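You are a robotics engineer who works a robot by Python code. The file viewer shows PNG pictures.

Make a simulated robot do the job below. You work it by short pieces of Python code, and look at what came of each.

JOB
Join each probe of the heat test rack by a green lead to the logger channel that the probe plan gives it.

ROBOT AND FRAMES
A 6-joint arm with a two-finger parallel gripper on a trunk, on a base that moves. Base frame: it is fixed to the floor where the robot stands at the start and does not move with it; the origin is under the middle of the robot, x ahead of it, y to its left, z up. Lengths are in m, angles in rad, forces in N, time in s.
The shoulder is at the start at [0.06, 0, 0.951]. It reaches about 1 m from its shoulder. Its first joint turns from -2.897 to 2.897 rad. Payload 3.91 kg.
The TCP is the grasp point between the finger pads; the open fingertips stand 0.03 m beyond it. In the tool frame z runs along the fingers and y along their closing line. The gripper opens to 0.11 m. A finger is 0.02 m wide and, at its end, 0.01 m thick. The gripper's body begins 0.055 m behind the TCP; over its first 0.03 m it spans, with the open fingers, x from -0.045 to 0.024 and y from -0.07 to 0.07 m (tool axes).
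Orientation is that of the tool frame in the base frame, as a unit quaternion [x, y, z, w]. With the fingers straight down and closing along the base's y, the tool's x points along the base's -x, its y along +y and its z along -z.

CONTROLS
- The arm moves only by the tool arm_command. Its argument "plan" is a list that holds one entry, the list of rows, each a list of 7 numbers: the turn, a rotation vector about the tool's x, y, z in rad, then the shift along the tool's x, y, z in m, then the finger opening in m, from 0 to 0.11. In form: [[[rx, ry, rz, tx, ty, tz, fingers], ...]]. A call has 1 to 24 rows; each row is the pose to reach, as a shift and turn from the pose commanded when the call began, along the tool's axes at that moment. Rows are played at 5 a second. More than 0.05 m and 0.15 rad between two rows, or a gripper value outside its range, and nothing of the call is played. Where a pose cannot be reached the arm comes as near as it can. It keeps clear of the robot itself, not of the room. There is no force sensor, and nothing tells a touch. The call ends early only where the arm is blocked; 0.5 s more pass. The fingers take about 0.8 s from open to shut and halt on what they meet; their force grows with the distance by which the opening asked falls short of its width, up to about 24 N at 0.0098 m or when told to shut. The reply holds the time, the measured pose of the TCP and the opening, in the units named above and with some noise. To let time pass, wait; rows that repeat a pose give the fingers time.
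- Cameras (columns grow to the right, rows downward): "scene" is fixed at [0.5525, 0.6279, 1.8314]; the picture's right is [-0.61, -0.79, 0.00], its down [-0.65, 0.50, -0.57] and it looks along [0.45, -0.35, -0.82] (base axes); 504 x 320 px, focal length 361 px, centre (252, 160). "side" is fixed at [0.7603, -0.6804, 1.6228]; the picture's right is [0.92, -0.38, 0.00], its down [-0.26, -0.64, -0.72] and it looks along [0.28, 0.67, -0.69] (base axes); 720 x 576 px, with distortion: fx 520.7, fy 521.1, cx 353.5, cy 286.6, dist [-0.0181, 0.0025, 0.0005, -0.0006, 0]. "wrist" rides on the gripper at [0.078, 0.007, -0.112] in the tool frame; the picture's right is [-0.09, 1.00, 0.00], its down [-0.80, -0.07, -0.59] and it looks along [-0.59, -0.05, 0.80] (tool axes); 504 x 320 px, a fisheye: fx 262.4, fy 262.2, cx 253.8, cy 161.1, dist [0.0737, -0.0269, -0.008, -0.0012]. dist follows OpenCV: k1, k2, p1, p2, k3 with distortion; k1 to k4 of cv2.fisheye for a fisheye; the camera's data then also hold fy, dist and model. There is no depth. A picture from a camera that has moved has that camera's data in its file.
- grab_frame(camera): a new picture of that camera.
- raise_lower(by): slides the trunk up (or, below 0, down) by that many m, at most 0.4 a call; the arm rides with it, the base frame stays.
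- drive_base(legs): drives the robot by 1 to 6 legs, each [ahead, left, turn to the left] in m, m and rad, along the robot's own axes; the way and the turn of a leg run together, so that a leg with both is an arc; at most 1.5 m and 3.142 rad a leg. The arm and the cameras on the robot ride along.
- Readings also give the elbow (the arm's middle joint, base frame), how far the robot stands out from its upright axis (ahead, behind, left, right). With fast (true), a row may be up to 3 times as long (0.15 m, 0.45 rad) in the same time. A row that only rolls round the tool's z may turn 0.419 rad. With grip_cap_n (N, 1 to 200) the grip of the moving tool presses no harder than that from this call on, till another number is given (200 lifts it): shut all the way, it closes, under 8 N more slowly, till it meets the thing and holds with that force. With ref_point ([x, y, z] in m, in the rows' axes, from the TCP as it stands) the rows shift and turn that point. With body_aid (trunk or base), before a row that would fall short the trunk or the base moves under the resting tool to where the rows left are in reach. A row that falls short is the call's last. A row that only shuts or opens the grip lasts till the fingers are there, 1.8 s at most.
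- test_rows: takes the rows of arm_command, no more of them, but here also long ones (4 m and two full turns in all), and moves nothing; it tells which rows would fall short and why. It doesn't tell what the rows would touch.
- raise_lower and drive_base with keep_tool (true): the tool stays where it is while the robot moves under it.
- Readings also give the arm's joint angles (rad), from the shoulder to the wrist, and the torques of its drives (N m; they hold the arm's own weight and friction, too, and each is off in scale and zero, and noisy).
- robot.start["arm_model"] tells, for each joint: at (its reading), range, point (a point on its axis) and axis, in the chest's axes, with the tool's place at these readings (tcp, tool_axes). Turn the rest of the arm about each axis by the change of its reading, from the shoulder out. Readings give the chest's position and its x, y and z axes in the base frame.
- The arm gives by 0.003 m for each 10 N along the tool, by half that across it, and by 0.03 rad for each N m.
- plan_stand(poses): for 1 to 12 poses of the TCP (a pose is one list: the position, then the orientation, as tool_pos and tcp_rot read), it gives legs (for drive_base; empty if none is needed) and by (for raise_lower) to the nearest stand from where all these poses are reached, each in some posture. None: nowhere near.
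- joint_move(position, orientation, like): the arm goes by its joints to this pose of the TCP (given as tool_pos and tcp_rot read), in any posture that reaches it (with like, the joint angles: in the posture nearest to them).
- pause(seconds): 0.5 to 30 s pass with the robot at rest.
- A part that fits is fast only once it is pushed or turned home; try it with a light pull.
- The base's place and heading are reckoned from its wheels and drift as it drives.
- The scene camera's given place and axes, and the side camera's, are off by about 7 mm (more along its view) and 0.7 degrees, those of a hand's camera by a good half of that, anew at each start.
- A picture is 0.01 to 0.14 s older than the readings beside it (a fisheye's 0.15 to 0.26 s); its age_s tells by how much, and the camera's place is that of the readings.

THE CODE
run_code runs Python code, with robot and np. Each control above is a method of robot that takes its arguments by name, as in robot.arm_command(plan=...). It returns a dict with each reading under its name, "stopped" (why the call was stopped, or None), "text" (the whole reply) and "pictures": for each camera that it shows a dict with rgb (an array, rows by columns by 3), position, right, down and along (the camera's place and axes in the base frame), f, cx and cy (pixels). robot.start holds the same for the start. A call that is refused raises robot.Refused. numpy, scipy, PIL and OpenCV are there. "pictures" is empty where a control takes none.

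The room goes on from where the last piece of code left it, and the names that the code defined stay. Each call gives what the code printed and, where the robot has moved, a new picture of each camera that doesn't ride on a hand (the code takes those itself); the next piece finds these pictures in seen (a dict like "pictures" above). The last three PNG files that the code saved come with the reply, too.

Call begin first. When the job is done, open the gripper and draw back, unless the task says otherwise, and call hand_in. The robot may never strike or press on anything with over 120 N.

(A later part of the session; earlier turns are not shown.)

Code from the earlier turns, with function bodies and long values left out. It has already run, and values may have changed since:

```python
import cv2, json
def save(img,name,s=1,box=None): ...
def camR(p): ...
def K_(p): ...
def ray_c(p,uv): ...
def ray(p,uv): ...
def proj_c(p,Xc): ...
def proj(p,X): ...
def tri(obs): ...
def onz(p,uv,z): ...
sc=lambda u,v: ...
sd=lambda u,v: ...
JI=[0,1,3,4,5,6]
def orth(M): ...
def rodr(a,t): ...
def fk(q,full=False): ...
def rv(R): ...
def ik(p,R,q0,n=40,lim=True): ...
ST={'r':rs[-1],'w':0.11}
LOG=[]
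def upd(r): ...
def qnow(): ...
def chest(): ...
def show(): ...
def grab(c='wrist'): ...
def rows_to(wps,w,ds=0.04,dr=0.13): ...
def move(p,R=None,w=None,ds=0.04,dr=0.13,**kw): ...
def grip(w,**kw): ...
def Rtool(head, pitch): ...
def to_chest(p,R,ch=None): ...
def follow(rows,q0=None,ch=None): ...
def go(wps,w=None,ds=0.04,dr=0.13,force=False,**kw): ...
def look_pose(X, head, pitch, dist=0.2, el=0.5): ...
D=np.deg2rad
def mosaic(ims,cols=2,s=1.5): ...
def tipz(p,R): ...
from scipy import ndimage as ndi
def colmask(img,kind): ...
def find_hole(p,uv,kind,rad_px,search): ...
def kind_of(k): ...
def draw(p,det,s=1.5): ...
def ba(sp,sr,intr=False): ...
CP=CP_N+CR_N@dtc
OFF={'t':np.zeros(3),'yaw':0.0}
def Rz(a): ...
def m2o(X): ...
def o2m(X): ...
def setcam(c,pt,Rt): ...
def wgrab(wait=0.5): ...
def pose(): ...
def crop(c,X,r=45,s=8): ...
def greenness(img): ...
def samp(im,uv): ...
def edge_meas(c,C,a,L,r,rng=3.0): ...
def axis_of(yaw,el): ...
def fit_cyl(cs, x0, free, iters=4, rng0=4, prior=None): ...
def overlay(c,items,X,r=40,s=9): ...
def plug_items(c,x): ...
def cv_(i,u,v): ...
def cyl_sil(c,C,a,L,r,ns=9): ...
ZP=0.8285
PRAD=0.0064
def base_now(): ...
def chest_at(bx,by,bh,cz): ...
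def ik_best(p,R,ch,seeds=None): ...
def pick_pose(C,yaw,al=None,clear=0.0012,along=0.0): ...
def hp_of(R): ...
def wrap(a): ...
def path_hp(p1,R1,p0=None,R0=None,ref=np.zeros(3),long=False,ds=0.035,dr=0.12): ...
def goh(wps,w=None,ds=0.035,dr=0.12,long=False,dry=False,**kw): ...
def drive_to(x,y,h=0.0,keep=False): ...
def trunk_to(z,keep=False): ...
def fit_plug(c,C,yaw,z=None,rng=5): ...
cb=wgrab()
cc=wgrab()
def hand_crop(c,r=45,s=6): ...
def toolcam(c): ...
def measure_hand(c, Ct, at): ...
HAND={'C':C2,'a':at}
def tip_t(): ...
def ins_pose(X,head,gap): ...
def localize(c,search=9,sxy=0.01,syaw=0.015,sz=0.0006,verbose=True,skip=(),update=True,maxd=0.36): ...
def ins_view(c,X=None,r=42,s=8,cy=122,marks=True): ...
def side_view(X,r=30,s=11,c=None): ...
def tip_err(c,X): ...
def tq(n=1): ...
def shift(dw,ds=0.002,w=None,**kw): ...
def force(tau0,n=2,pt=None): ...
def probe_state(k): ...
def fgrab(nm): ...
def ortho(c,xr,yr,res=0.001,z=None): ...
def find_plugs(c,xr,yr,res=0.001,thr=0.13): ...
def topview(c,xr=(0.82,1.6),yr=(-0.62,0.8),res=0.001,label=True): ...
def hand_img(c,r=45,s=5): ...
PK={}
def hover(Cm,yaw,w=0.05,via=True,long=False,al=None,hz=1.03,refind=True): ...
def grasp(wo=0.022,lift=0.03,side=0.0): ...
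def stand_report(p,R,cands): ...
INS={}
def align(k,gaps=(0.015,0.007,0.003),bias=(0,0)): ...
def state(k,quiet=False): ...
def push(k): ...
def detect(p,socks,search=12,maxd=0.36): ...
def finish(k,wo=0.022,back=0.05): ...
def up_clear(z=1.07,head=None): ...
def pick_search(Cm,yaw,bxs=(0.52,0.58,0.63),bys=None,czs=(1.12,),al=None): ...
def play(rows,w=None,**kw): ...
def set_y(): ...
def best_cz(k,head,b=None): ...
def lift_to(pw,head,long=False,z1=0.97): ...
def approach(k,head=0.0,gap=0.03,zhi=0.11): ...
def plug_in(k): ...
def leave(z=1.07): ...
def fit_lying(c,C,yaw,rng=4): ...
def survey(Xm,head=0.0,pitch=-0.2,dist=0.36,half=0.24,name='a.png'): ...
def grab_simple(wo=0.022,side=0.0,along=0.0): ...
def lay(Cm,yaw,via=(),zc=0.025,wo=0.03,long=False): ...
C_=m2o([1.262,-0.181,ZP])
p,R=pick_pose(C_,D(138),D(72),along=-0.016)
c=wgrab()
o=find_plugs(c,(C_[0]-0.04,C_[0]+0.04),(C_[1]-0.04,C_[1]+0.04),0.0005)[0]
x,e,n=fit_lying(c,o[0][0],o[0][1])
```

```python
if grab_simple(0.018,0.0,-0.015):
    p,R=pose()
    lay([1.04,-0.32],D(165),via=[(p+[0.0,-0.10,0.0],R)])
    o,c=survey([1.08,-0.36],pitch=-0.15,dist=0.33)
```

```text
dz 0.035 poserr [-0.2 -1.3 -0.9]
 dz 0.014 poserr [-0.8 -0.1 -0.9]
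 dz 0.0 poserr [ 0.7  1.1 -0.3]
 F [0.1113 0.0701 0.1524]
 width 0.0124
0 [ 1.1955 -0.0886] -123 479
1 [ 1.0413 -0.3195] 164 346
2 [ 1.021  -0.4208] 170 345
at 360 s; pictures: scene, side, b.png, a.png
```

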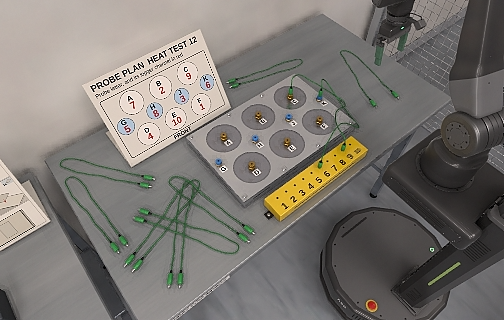

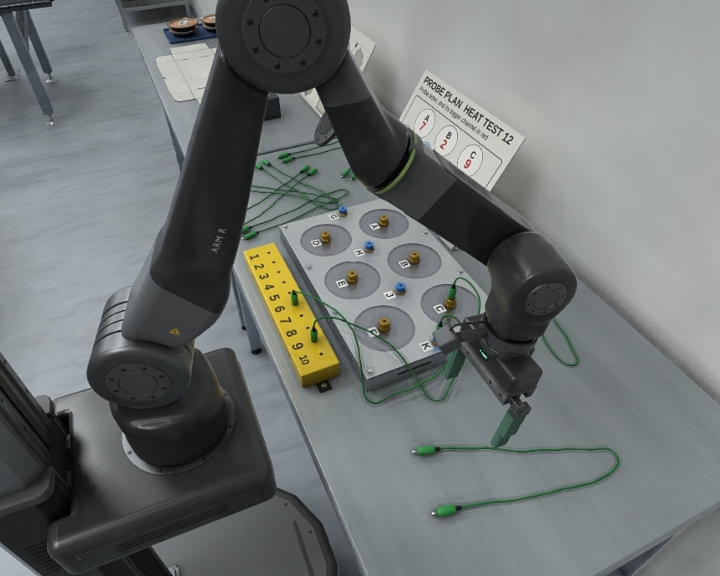

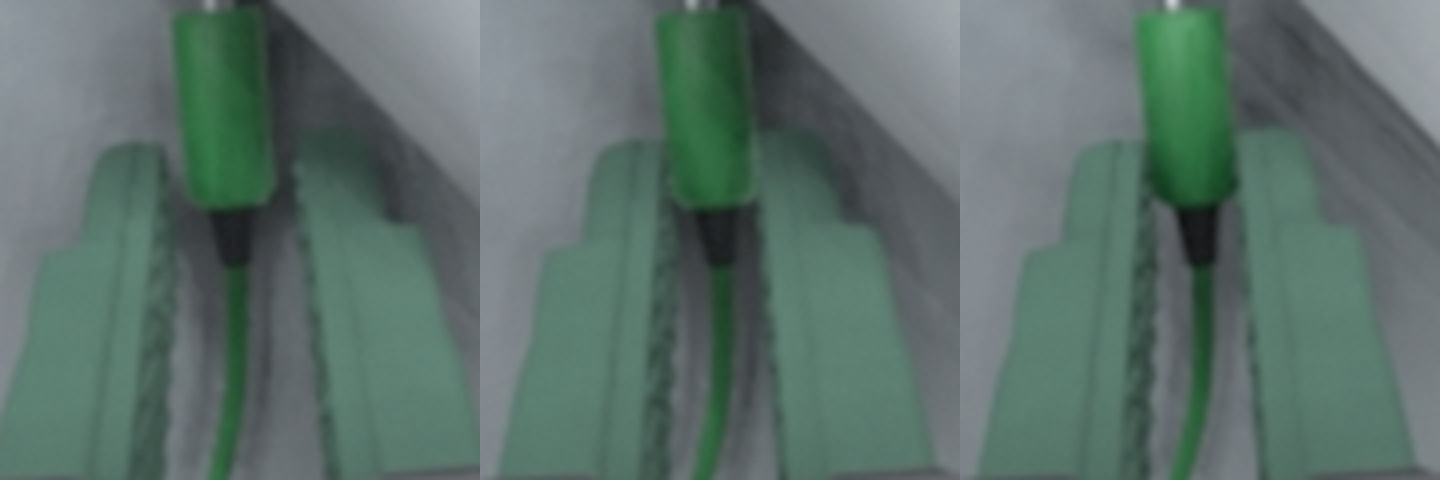

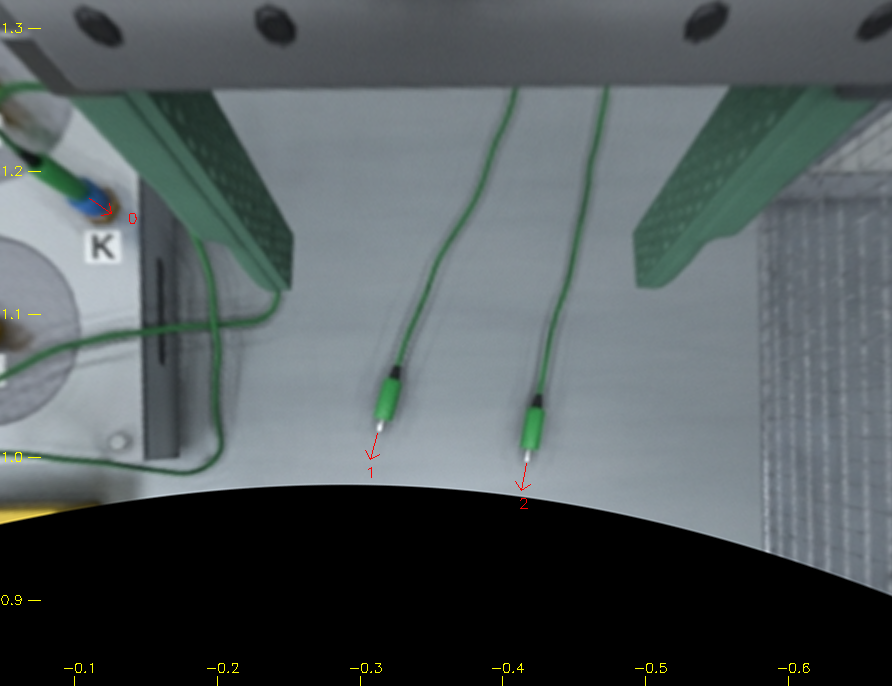

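```python
x,e=hover([1.041,-0.3195],D(164),hz=0.99); save(PK['c']['rgb'],'a.png',1.5)
if e<0.4 and grasp():
    set_y(); lift_to([1.08,-0.15,1.08],0)
    drive_to(0.55,-0.08,keep=True)
    b=best_cz('J',0); print(b); trunk_to(b[1],keep=True)
    goh([(np.array([1.13,-0.02,1.07]),Rtool(0,0))])
    print(approach('J'))
```

```text
found [0.1414 0.4643 0.    ] 0.6514610684854195
hover fit [ 1.0419 -0.3247  0.8285  2.8592  0.      0.0261  0.0064] 0.15 30
 dz 0.025 fit d [-0.4  0.3] 0.1 L 25.5 0.14 poserr [-0.6 -0.2 -1.5]
 dz 0.008 fit d [ 0.2 -0.5] 0.2 L 25.5 0.21 poserr [-0.1 -0.2  1. ]
 dz 0.0 fit d [-0.4  0.5] -0.5 L 24.8 0.24 poserr [-0.1  0.8 -1.6]
 width 0.0123 0.0123 Ct [-3.1462  0.8    26.9721] closed [-3.9327  0.8    25.9288] lifted [-3.9314  0.8    25.9306] y 0.15 0.2 lean 37.0
hand [-3.9314  1.2    25.9306]
(np.float64(0.84), np.float64(0.8), array([-0.3553,  0.314 ,  1.6029, -0.3419,  0.6367,  0.5529]))
loc {'E': 0.08, 'F': 0.02, 'J': 0.09} d(mm,mrad) [-1.43  1.44  0.49  0.03 -0.01 -3.24]
loc {'H': 0.05, 'J': 0.02} d(mm,mrad) [ 0.71  1.43  0.73  0.11  0.   -0.32]
approach J [-0.9  2.  29.8] q [-0.36  0.27  1.53 -0.3   0.75  0.5 ]
True
at 389 s; pictures: scene, side, a.png, b.png, c.png
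```

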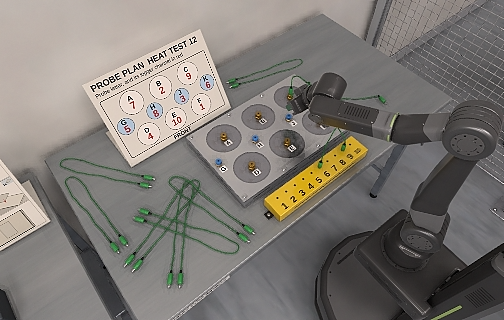

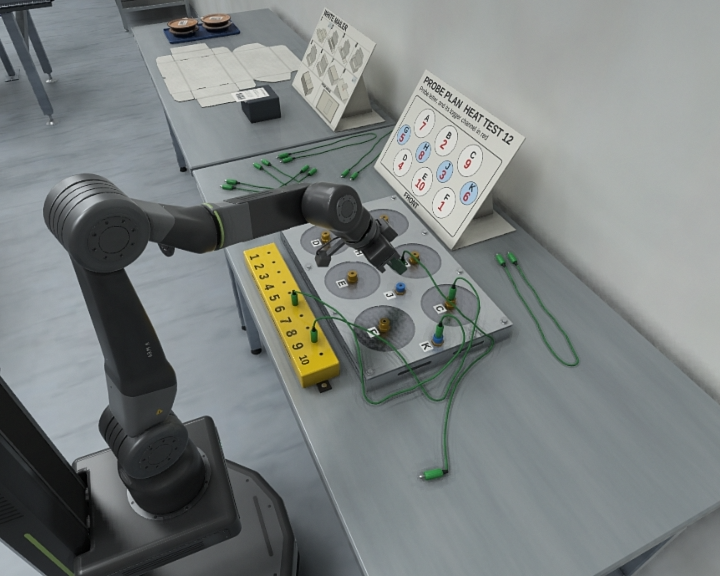

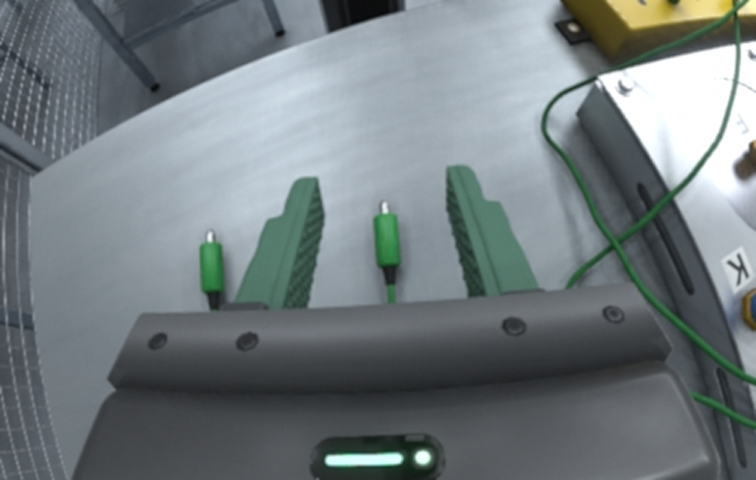

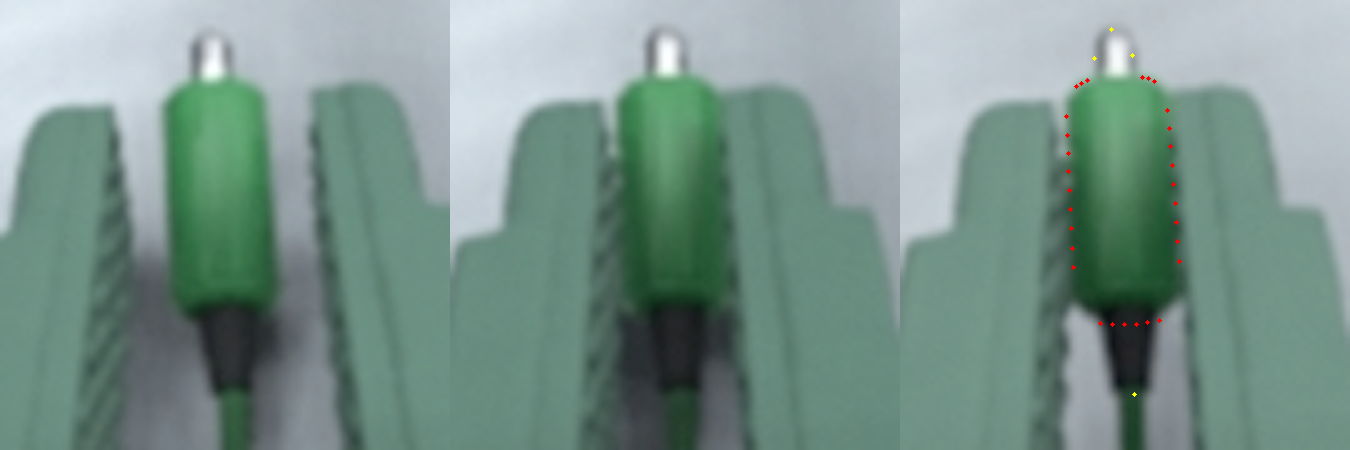

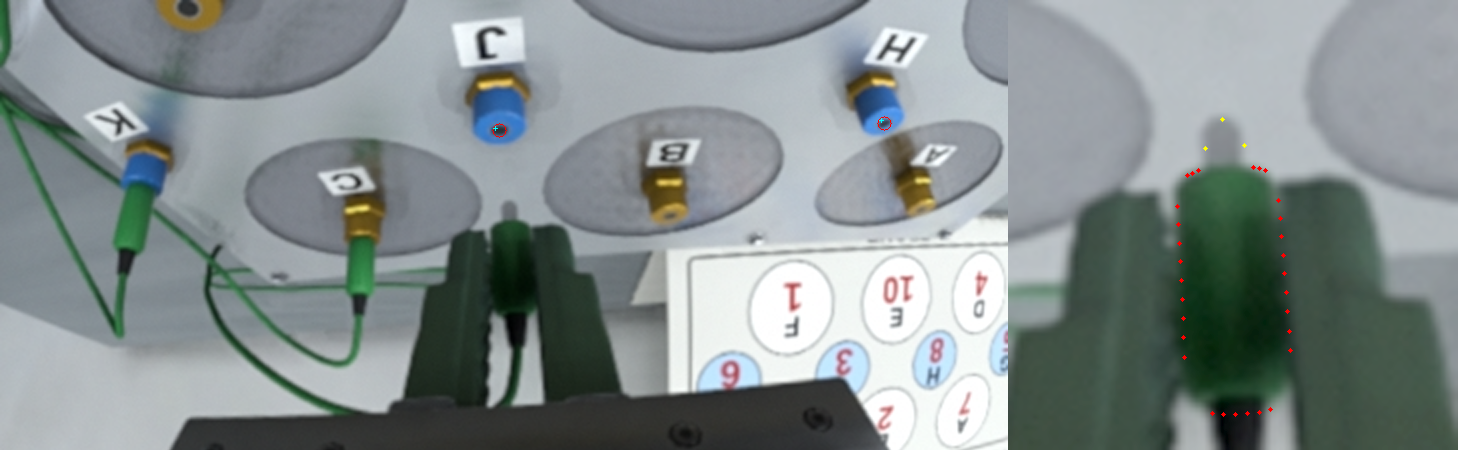

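```python
def axis_marks(c,C,a):
    tc=toolcam(c); ey=np.array([0,1.,0]); up=np.cross(ey,a)  # toward the camera side
    ts=np.arange(-0.032,0.030,0.00005); f=c['rgb'].astype(np.float32)
    def prof(im,ys): return np.mean([samp(im,proj(tc,C+ts[:,None]*a+y*ey)) for y in ys],0)
    g=greenness(c['rgb']); out=[]
    def cross(pr,t0,sgn,wid=0.0035):
        d=sgn*np.gradient(ndi.gaussian_filter1d(pr,8)); m=np.abs(ts-t0)<wid; i=np.argmax(d*m); w=np.clip(d-0.3*d[i],0,None)*(np.abs(ts-ts[i])<0.0015); return (w*ts).sum()/w.sum()
    out.append(cross(prof(g,(-0.004,-0.0035,-0.001,0,0.001,0.0035,0.004)),0.0155,-1))   # front rim
    out.append(cross(prof(g,(-0.002,-0.001,0,0.001,0.002)),-0.0135,1))   # body to boot
    out.append(cross(prof(f[...,1],(-0.001,-0.0005,0,0.0005,0.001)),-0.0245,-1))  # boot to cable
    return np.array(out)
C1=np.array([-0.0053,0.00085,0.0273]); a1=np.array([0.5989,0,0.8008])
for nm,c_,C_,a_ in (('first closed',cb,C1,a1),('first lifted',cc,C1,a1),('now closed',HAND['cb'],HAND['C'],HAND['a']),('now lifted',HAND['c'],HAND['C'],HAND['a'])):
    m=axis_marks(c_,C_,a_)*1e3; print(nm,m,m[0]-m[1],m[0]-m[2], 'dist',np.linalg.norm(C_-CP))
for l in LOG[-40:]:
    if 0.845<l['tool_pos'][2]<0.86:
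        ch=np.array(l['chest position']),orth(np.array(l['chest axes']).T); print(l['time_s'],l['tool_pos'],ch[0]+ch[1]@fk(np.array(l['joint angles'])[JI])[0],l['width'])
print(HAND['cb']['tool'][0])
```

```text
first closed [ 17.0027 -13.2136 -24.3279] 30.21629988992336 41.330622674036306 dist 0.16338714531174744
first lifted [ 16.9783 -13.1058 -24.4331] 30.08415024867469 41.411440879875954 dist 0.16338714531174744
now closed [ 17.0302 -13.1727 -23.9776] 30.20285104082044 41.00774726930349 dist 0.1614975968412083
now lifted [ 17.0135 -13.0839 -24.0853] 30.097310779927007 41.098780252499196 dist 0.1614975968412083
347.5 [1.2795, -0.2031, 0.8543] [ 1.2781 -0.2035  0.8577] 0.0186
348.0 [1.2795, -0.203, 0.8545] [ 1.2781 -0.2035  0.8577] 0.0186
348.8 [1.2791, -0.2033, 0.8548] [ 1.2772 -0.2035  0.8576] 0.0124
349.3 [1.2791, -0.2032, 0.8548] [ 1.2772 -0.2035  0.8576] 0.0124
356.2 [1.0628, -0.331, 0.855] [ 1.0624 -0.3315  0.8571] 0.0124
357.0 [1.0631, -0.3308, 0.8547] [ 1.0622 -0.3314  0.8567] 0.0302
365.7 [1.0598, -0.3318, 0.8587] [ 1.0586 -0.3294  0.8601] 0.0218
366.2 [1.0597, -0.3319, 0.8588] [ 1.0585 -0.3294  0.8601] 0.0218
366.9 [1.0601, -0.331, 0.8464] [ 1.0599 -0.3287  0.8506] 0.0218
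367.4 [1.06, -0.331, 0.8466] [ 1.0594 -0.3286  0.8506] 0.0218
368.2 [1.06, -0.3308, 0.8459] [ 1.0593 -0.3286  0.8498] 0.0123
368.7 [1.06, -0.3308, 0.8459] [ 1.0593 -0.3286  0.8498] 0.0123
[ 1.0601 -0.3299  0.8468]
at 389 s; pictures: none, as the robot has not moved
```

```python
def hand_depth(dd):
    v=HAND['C']-CP; v/=np.linalg.norm(v); HAND['C']=HAND['C']+v*dd
hand_depth(0.0008); HAND['C'][1]=0.001
HIST=[]
def record(k):
    ms=[axis_marks(HAND[n],HAND['C'],HAND['a'])*1e3 for n in('cb','c')]; m=np.mean(ms,0)
    HIST.append((k,HAND['C'].copy(),m[0]-m[1],m[0]-m[2],tip_err(*INS['last'])*1e3)); print('rec',HIST[-1])
ok=plug_in('J'); print(ok); record('J')
if ok:
    leave(1.08); trunk_to(1.12,keep=True); o1,im1=topview(fgrab('side'),yr=(-0.62,0.3)); save(im1,'b.png')
```

```text
gap 0.015 tip [ 0.87 -1.46 15.29] holes ['F', 'H', 'J']
 gap 0.007 tip [ 0.03 -0.78  7.21] holes ['F', 'H', 'J']
 gap 0.003 tip [-0.43  0.54  2.53] holes ['E', 'F', 'H', 'J']
  tip [ 0.29 -0.02 -0.62] F [-0.6  0.7  1.1] 
  tip [ 0.29 -0.04 -2.28] F [0.6 0.8 2.8] 
  tip [ 0.31 -0.01 -3.63] F [-0.1 -1.2  4.9] 
  tip [ 0.31  0.05 -4.81] F [ 0.9 -2.3  8.5] 
  tip [ 0.25  0.02 -8.64] F [-0.5  0.8  7.9] 
  tip [ 0.23  0.03 -9.53] F [ 1.9 -1.  11.2] 
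  tip [ 0.27  0.03 -9.63] F [ 0.3 -2.1 16. ] 
  tip [ 0.2   0.04 -9.44] F [0.7 0.7 3.7] 
  tip [ 0.16  0.06 -9.32] F [-1.   2.8 -4.3] 
  pull test -4.3 N, rose 0.31 mm -> True
  tip [ 0.26  0.04 -9.55] F [ 0.6 -3.  12.5] 
True
rec ('J', array([-0.0043,  0.001 ,  0.0266]), np.float64(30.30071549883785), np.float64(41.223459317401385), array([ 0.2601,  0.0441, -9.5527]))
0 [1.4681 0.0363] 73 433
1 [1.4394 0.0425] 73 417
2 [ 1.2756 -0.0111] -128 425
3 [ 1.1953 -0.0951] -127 350
4 [1.1923 0.0711] -121 372
5 [ 1.0325 -0.3605] 170 406
6 [ 0.9555 -0.0061] -107 333
7 [0.9525 0.109 ] -100 355
at 423 s; pictures: scene, side, a.png, b.png
```

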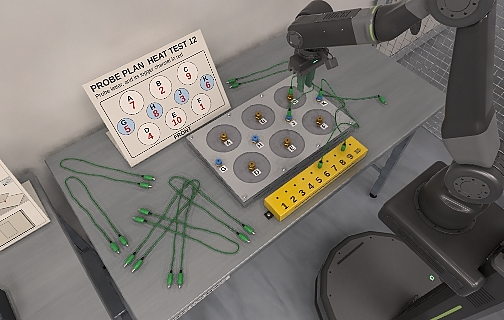

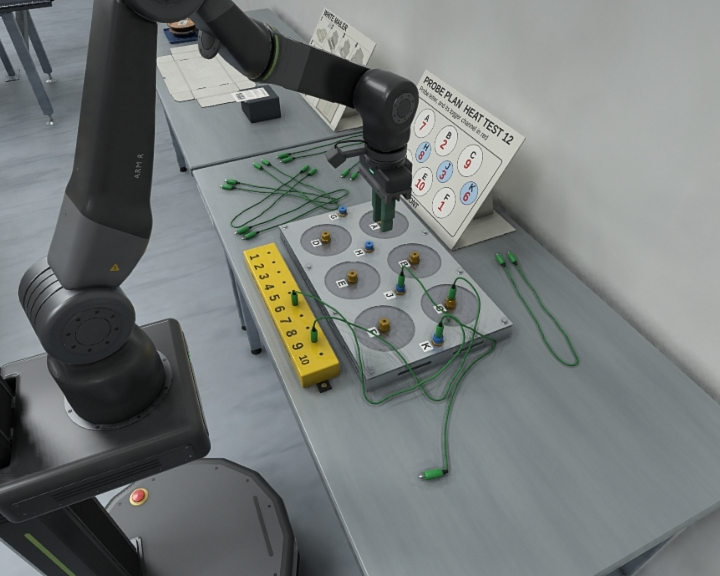

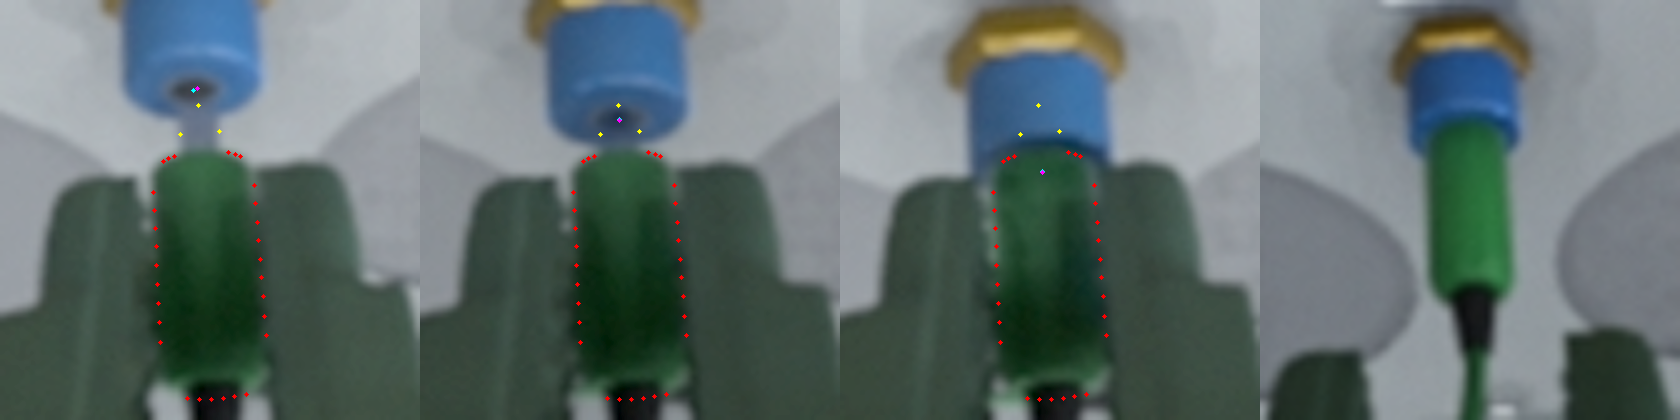

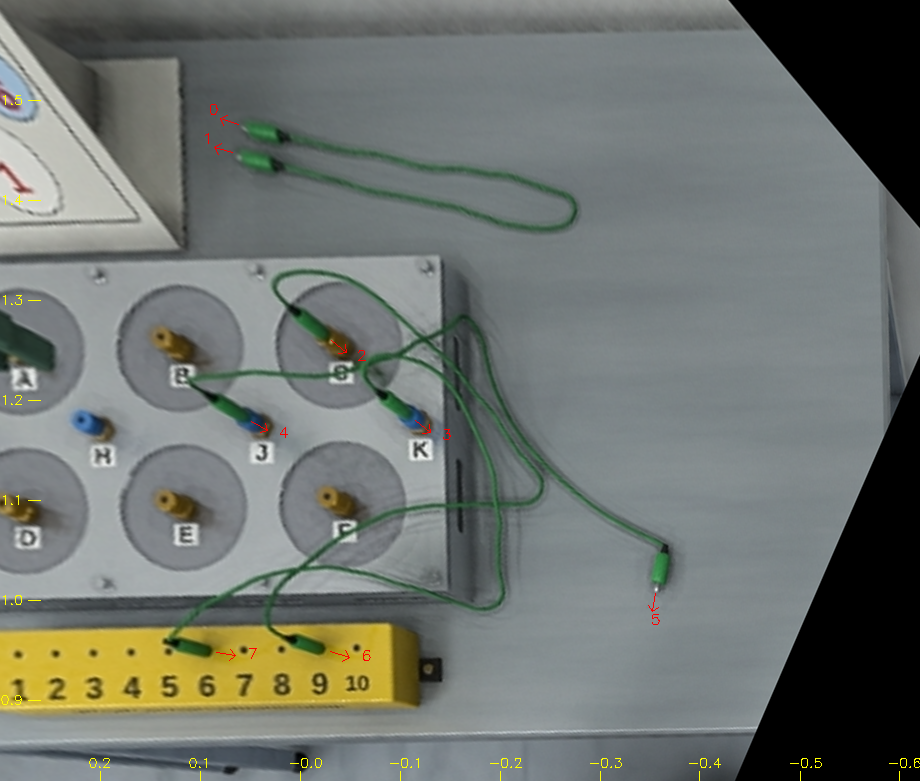

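```python
def fkz():
    ch=chest(); return (ch[0]+ch[1]@fk(qnow())[0])[2]
def grasp(wo=0.022,lift=0.03,side=0.0,along=-0.003):
    x=PK['x']; al=PK['al']; ey=np.array([0,1.,0]); dfk=[]
    for dz in (0.025,0.008,0.0):
        p,R=pick_pose(x[:3],x[3],al,along=along); p=p+R@ey*(side-0.0007)
        goh([(p+[0,0,dz],R)],w=wo,ds=0.015 if dz else 0.005)
        c=wgrab(); x2,e,n=fit_lying(c,x[:3],x[3],3); dfk.append(c['tool'][0][2]-fkz())
        print(' dz',dz,'fit d',np.round((x2[:2]-x[:2])*1e3,1),round(np.degrees(x2[3]-x[3]),1),'L',round(x2[5]*1e3,1),round(e,2),'poserr',np.round((pose()[0]-p-[0,0,dz])*1e3,1))
        if e<0.6 and 0.023<x2[5]<0.0285 and np.linalg.norm(x2[:2]-x[:2])<0.004: x=x2
        else:
            print('  bad fit')
            if dz>0.02: save(hand_img(c),'b.png'); return False
    ca=c; zerr=ca['tool'][0][2]-p[2]
    if zerr>0.0011:
        shift([0,0,-zerr*0.7]); ca=wgrab(); dfk.append(ca['tool'][0][2]-fkz())
    zf=[fkz()]; grip(0.0); cb=wgrab(); wd=ST['r']['width']; zf.append(fkz())
    pb,Rb=cb['tool']; pb=ca['tool'][0].copy(); zc=(ca['tool'][0][2]+cb['tool'][0][2])/2; zk=np.mean(zf)+np.mean(dfk)
    pb[2]=0.5*zc+0.3*zk+0.2*p[2]
    Ct=Rb.T@(x[:3]-pb); at=Rb.T@axis_of(x[3],0); at[1]=0; at/=np.linalg.norm(at)
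    p1,R1=pose(); goh([(p1+[0,0,lift],R1)],ds=0.01); cc=wgrab()
    Ct[1]=0.0008; Cb=measure_hand(cb,Ct,at); Cc=measure_hand(cc,Ct,at)
    HAND['C']=Cc[0].copy(); HAND['a']=at; HAND['c']=cc; HAND['cb']=cb
    m=np.mean([axis_marks(c_,HAND['C'],at) for c_ in (cb,cc)],0)*1e3
    print(' width',wd,ST['r']['width'],'z cam/fk',round((zc-p[2])*1e3,1),round((zk-p[2])*1e3,1),'closed',Cb[0]*1e3,'lifted',Cc[0]*1e3,'y',round(Cc[1]*1e3,2),'lean',round(np.degrees(np.arctan2(at[0],at[2])),1),'len',round(m[0]-m[1],2),round(m[0]-m[2],2))
    HAND['C'][1]=np.clip(0.0008+Cc[1]+0.0001,0.0004,0.0013)
    save(np.hstack([hand_img(ca),hand_img(cb),ins_view(cc,r=45,s=5,cy=140)]),'b.png')
    return 0.0115<ST['r']['width']<0.0135
drive_to(0.58,-0.18)
x,e=hover([1.0325,-0.3605],D(168),hz=0.99); save(PK['c']['rgb'],'a.png',1.5)
if e<0.4 and grasp():
    lift_to([1.08,-0.3,1.12],0)
    goh([(np.array([1.12,-0.16,1.28]),Rtool(0,D(15)))]); show()
```

```text
found [ 1.2482 -1.231   0.    ] 0.927896641381135
hover fit [ 1.03   -0.3669  0.8285  2.9371  0.      0.0263  0.0064] 0.16 30
 dz 0.025 fit d [-0.6  0.2] 0.4 L 25.3 0.17 poserr [ 0.8  0.4 -1.8]
 dz 0.008 fit d [ 0.9 -1.3] -0.7 L 25.7 0.19 poserr [ 0.4 -1.3  1.1]
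 dz 0.0 fit d [-1.   0.8] -0.2 L 25.1 0.26 poserr [-1.5  0.5 -0.4]
 width 0.0124 0.0124 z cam/fk -0.6 -0.4 closed [-5.5294  0.8    26.6726] lifted [-5.5594  0.8    26.6326] y -0.2 lean 36.9 len 30.29 41.89
t 440.7 pos [1.1238, -0.1631, 1.2783] rot [0.002, 0.992, 0.001, 0.13] w 0.0124 q [-0.218  0.276  1.363 -0.054  1.244  0.215] base [0.5749, -0.1835, -0.016] chest [0.5801, -0.1824, 1.1213]
at 441 s; pictures: scene, side, a.png, b.png
```

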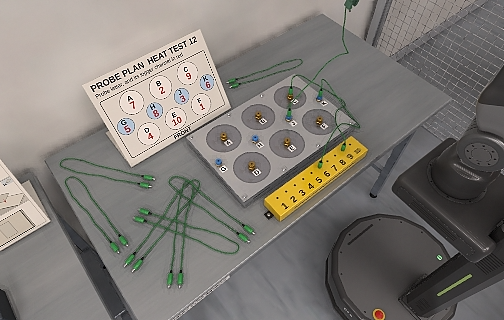

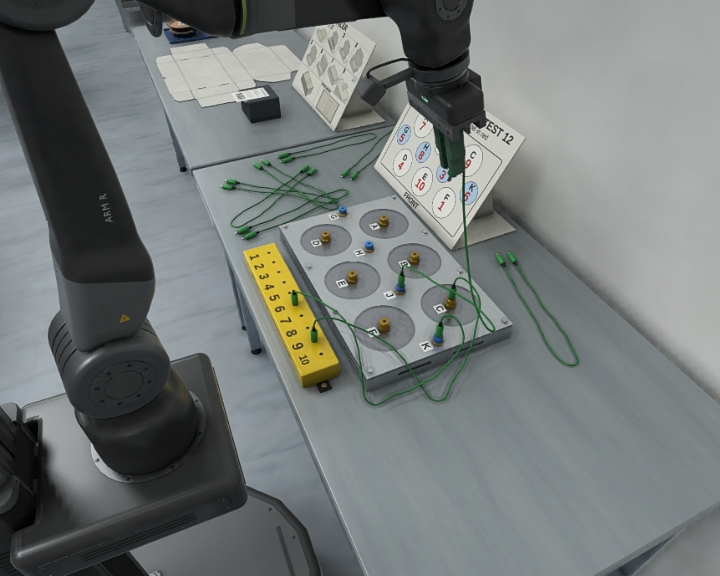

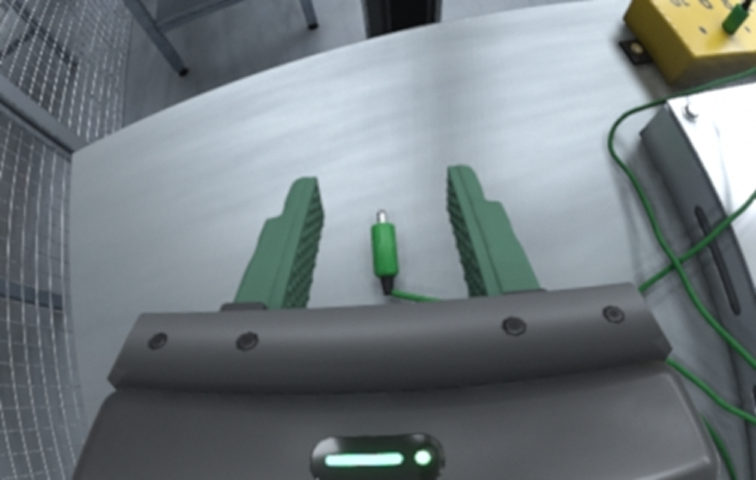

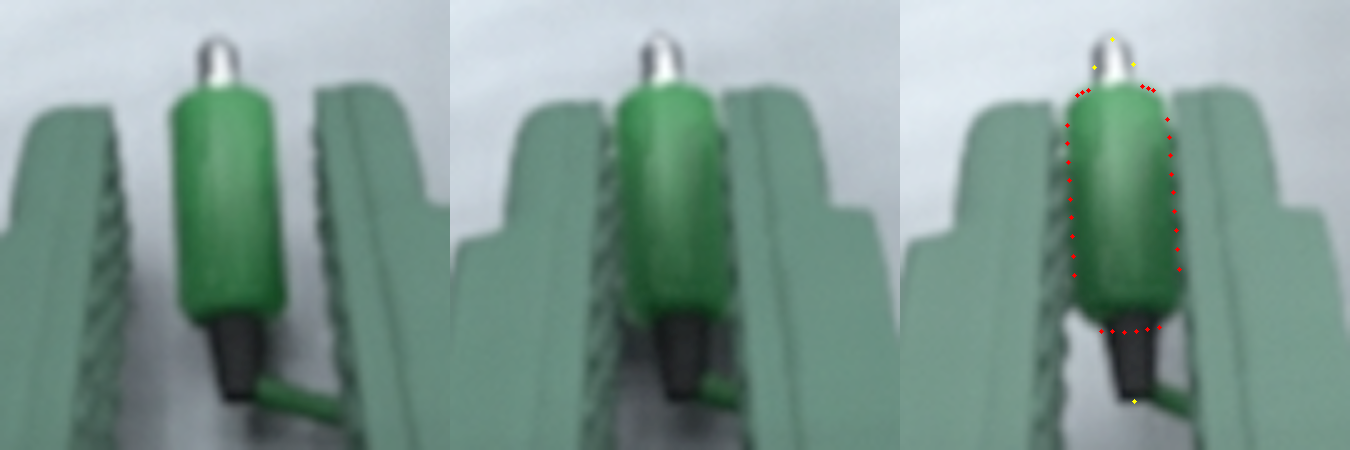

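```python
def zoom(name='a.png'):
    a=robot.grab_frame(camera='side')['pictures']['side']['rgb']; b=robot.grab_frame(camera='scene')['pictures']['scene']['rgb']
    A=cv2.resize(a[130:430,220:560],None,fx=2.7,fy=2.7,interpolation=cv2.INTER_CUBIC); B=cv2.resize(b[30:240,180:390],(810,810),interpolation=cv2.INTER_CUBIC)
    save(np.hstack([A,B]),name)
zoom('a.png')
goh([(np.array([1.12,-0.06,1.36]),Rtool(0,D(20)))],ds=0.02); goh([(np.array([1.09,0.06,1.36]),Rtool(0,D(20)))],ds=0.02); upd(robot.pause(seconds=1)); zoom('b.png')
```

```text
at 447 s; pictures: scene, side, a.png, b.png
```

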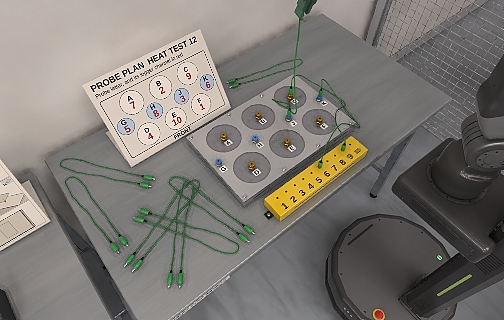

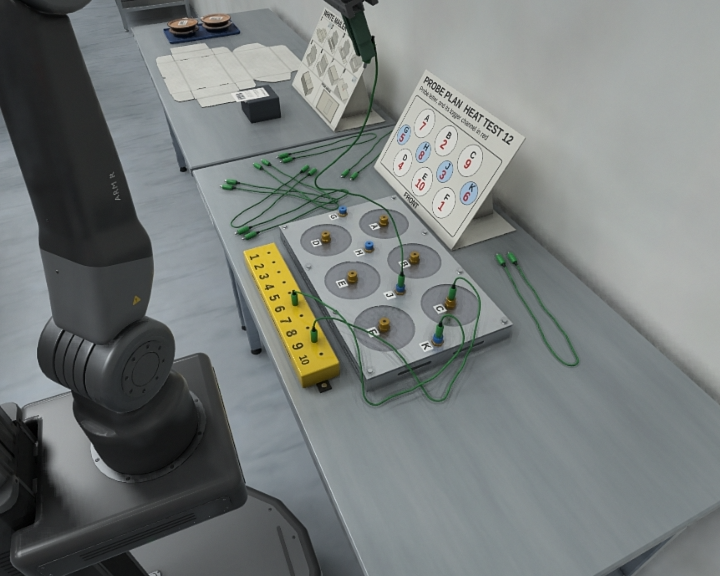

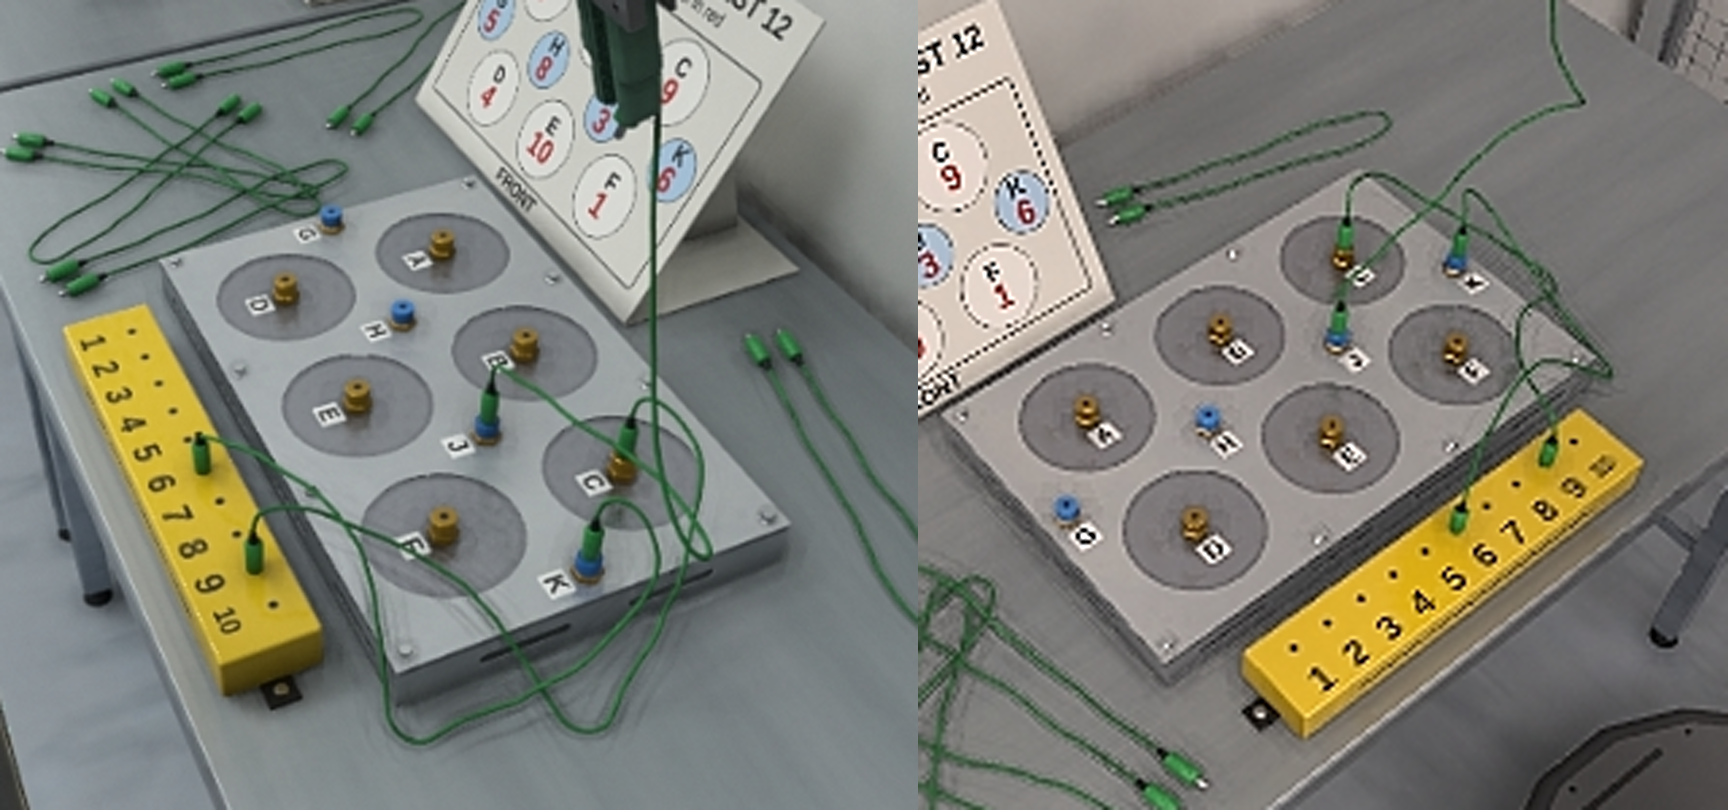

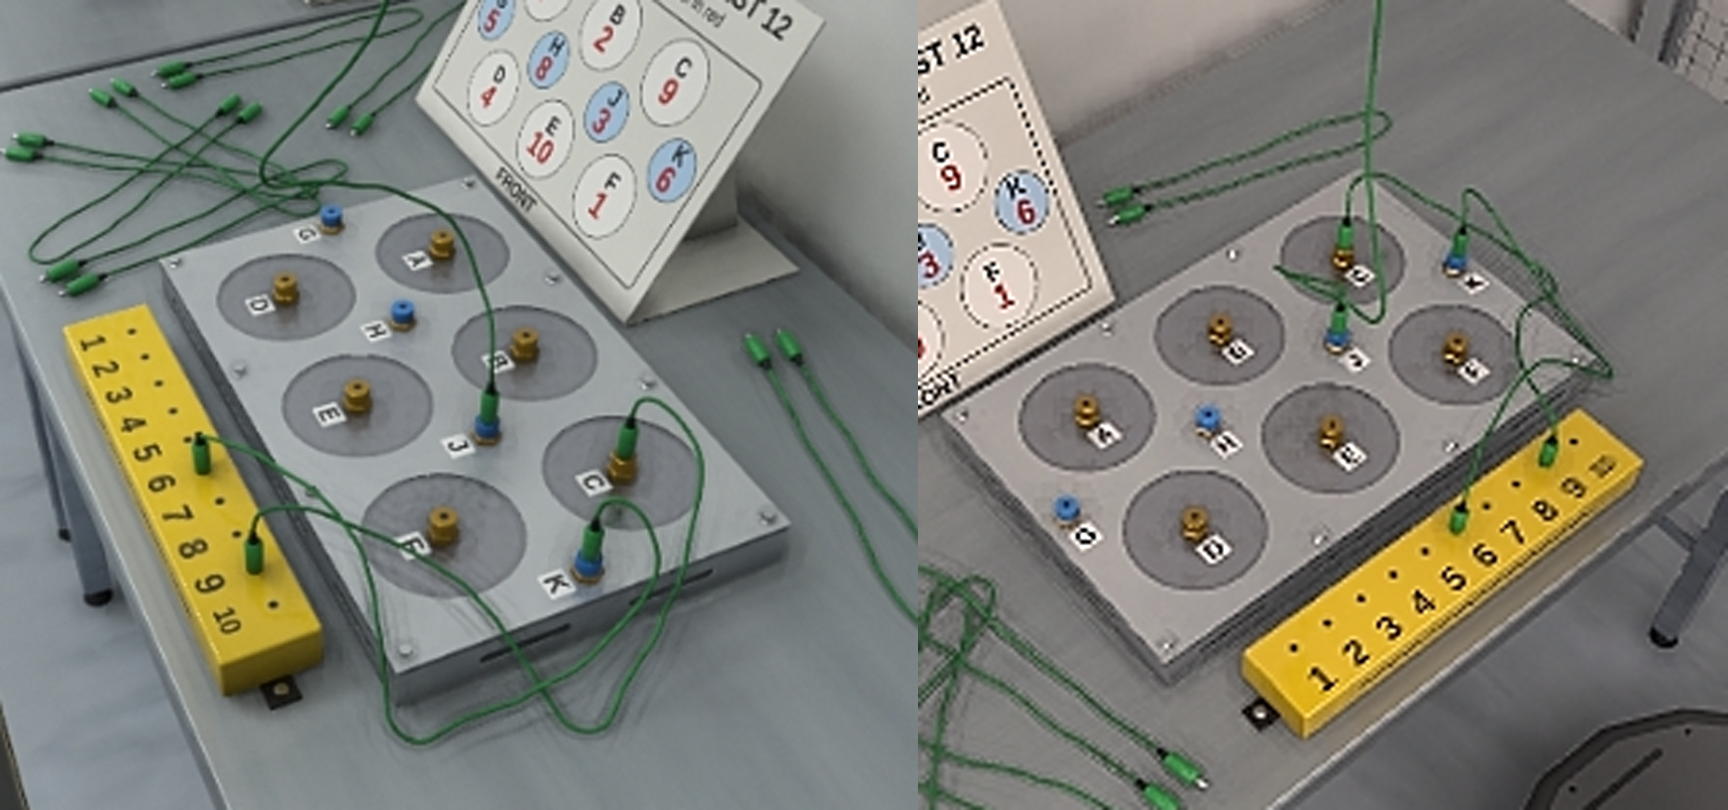

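```python
goh([(np.array([1.02,0.1,1.33]),Rtool(0,D(15)))],ds=0.025)
drive_to(0.42,0.1,keep=True); show()
goh([(np.array([0.87,0.22,1.22]),Rtool(0,D(10)))],ds=0.025); trunk_to(0.95,keep=True)
goh([(np.array([0.85,0.24,1.06]),Rtool(0,D(10)))],ds=0.025)
b=best_cz('3',0); print(b); trunk_to(b[1],keep=True)
print(approach('3')); zoom('a.png')
```

```text
t 457.6 pos [1.0192, 0.0969, 1.3287] rot [0.001, 0.991, 0.001, 0.132] w 0.0124 q [-0.148  0.377  1.094 -0.031  1.407  0.126] base [0.4256, 0.1044, -0.028] chest [0.4277, 0.1037, 1.1211]
(np.float64(0.834), np.float64(0.78), array([-0.4139,  0.0855,  1.8617, -0.3949,  0.6262,  0.6402]))
loc {'1': 0.09, '2': 0.05, '3': 0.05} d(mm,mrad) [ 1.12  1.45 -0.15  0.05  0.   -3.21]
loc {'1': 0.08, '2': 0.07, '3': 0.02, '4': 0.04, '5': 0.03, '7': 0.03, '8': 0.05} d(mm,mrad) [ 0.02  1.78 -0.26 -0.3  -0.   -0.19]
approach 3 [ 0.5 -0.8 29.8] q [-0.42  0.05  1.78 -0.35  0.73  0.58]
True
at 472 s; pictures: scene, side, c.png, a.png
```

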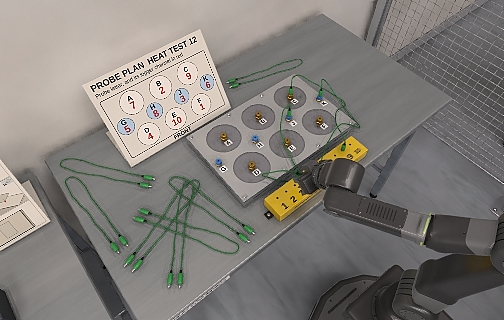

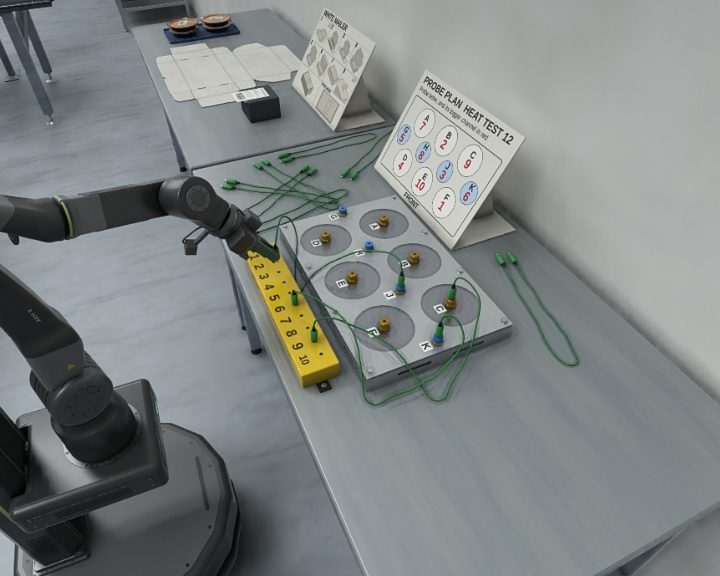

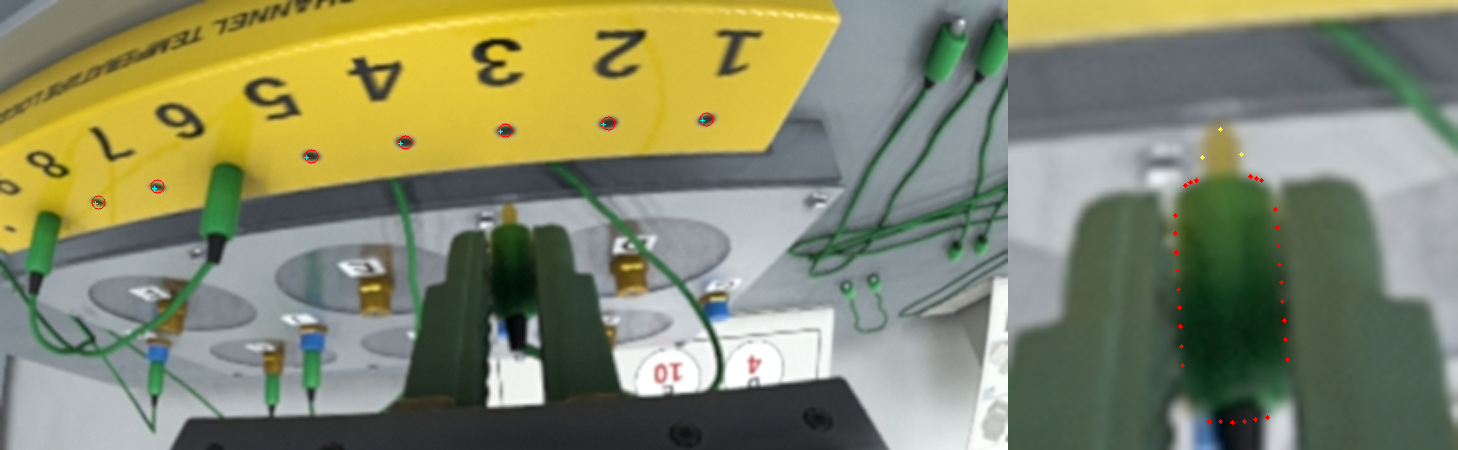

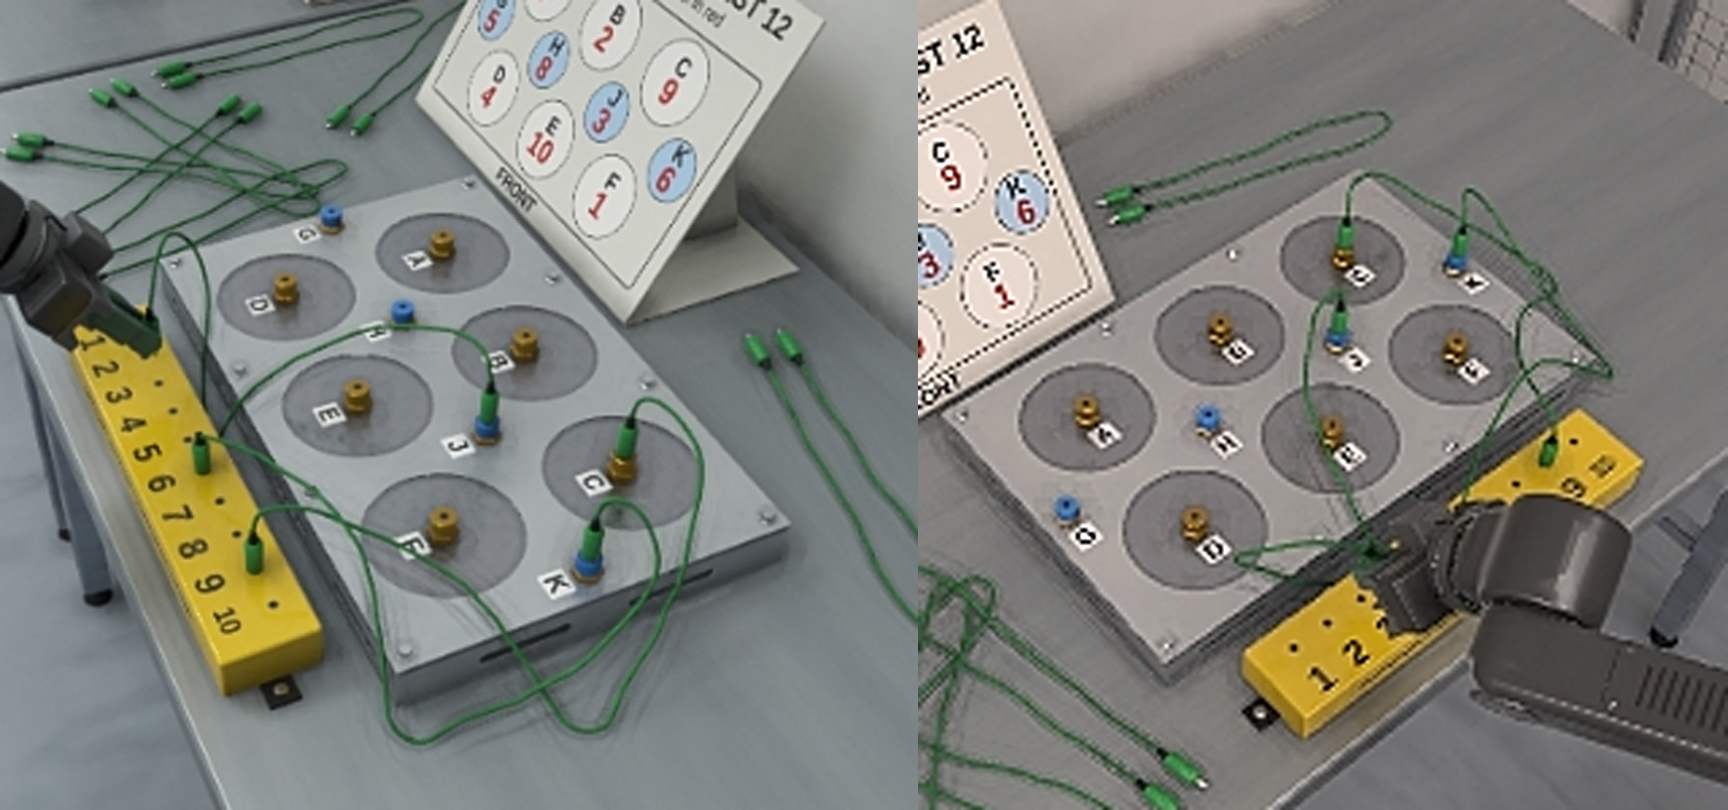

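```python
ok=plug_in('3'); print(ok); record('3')
if ok: leave(1.1); zoom('b.png')
```

```text
gap 0.015 tip [-0.47 -0.4  14.83] holes ['1', '2', '3', '4', '5', '7', '8']
 gap 0.007 tip [0.13 0.46 7.6 ] holes ['1', '2', '3', '4', '5', '7']
 gap 0.003 tip [-0.47 -0.47  3.54] holes ['1', '2', '3', '4', '5', '7']
  tip [ 0.34  0.07 -0.51] F [ 0.3 -1.4  0.6] 
  tip [ 0.36  0.07 -2.71] F [ 0.8 -1.4  3.3] 
  tip [ 0.36  0.06 -4.16] F [ 1.1 -1.9  6.2] 
  tip [ 0.34  0.06 -5.29] F [ 1.7 -3.6  8.8] 
  tip [ 0.43  0.08 -9.1 ] F [ 1.5 -3.2  8.1] 
  tip [ 0.4   0.08 -9.87] F [ 2.1 -4.1 12.8] 
  tip [ 0.47  0.1  -9.92] F [ 3.6 -6.3 18.1] 
  tip [ 0.37  0.08 -9.9 ] F [ 0.3 -1.5  3.4] 
  tip [ 0.33  0.04 -9.84] F [-1.4  0.7 -5.6] 
  pull test -5.6 N, rose 0.08 mm -> True
  tip [ 0.41  0.08 -9.89] F [ 1.1 -4.9 12.7] 
True
rec ('3', array([-0.0056,  0.0007,  0.0266]), np.float64(30.283738470558166), np.float64(41.88561138944483), array([ 0.4143,  0.0841, -9.8893]))
at 502 s; pictures: scene, side, a.png, b.png
```

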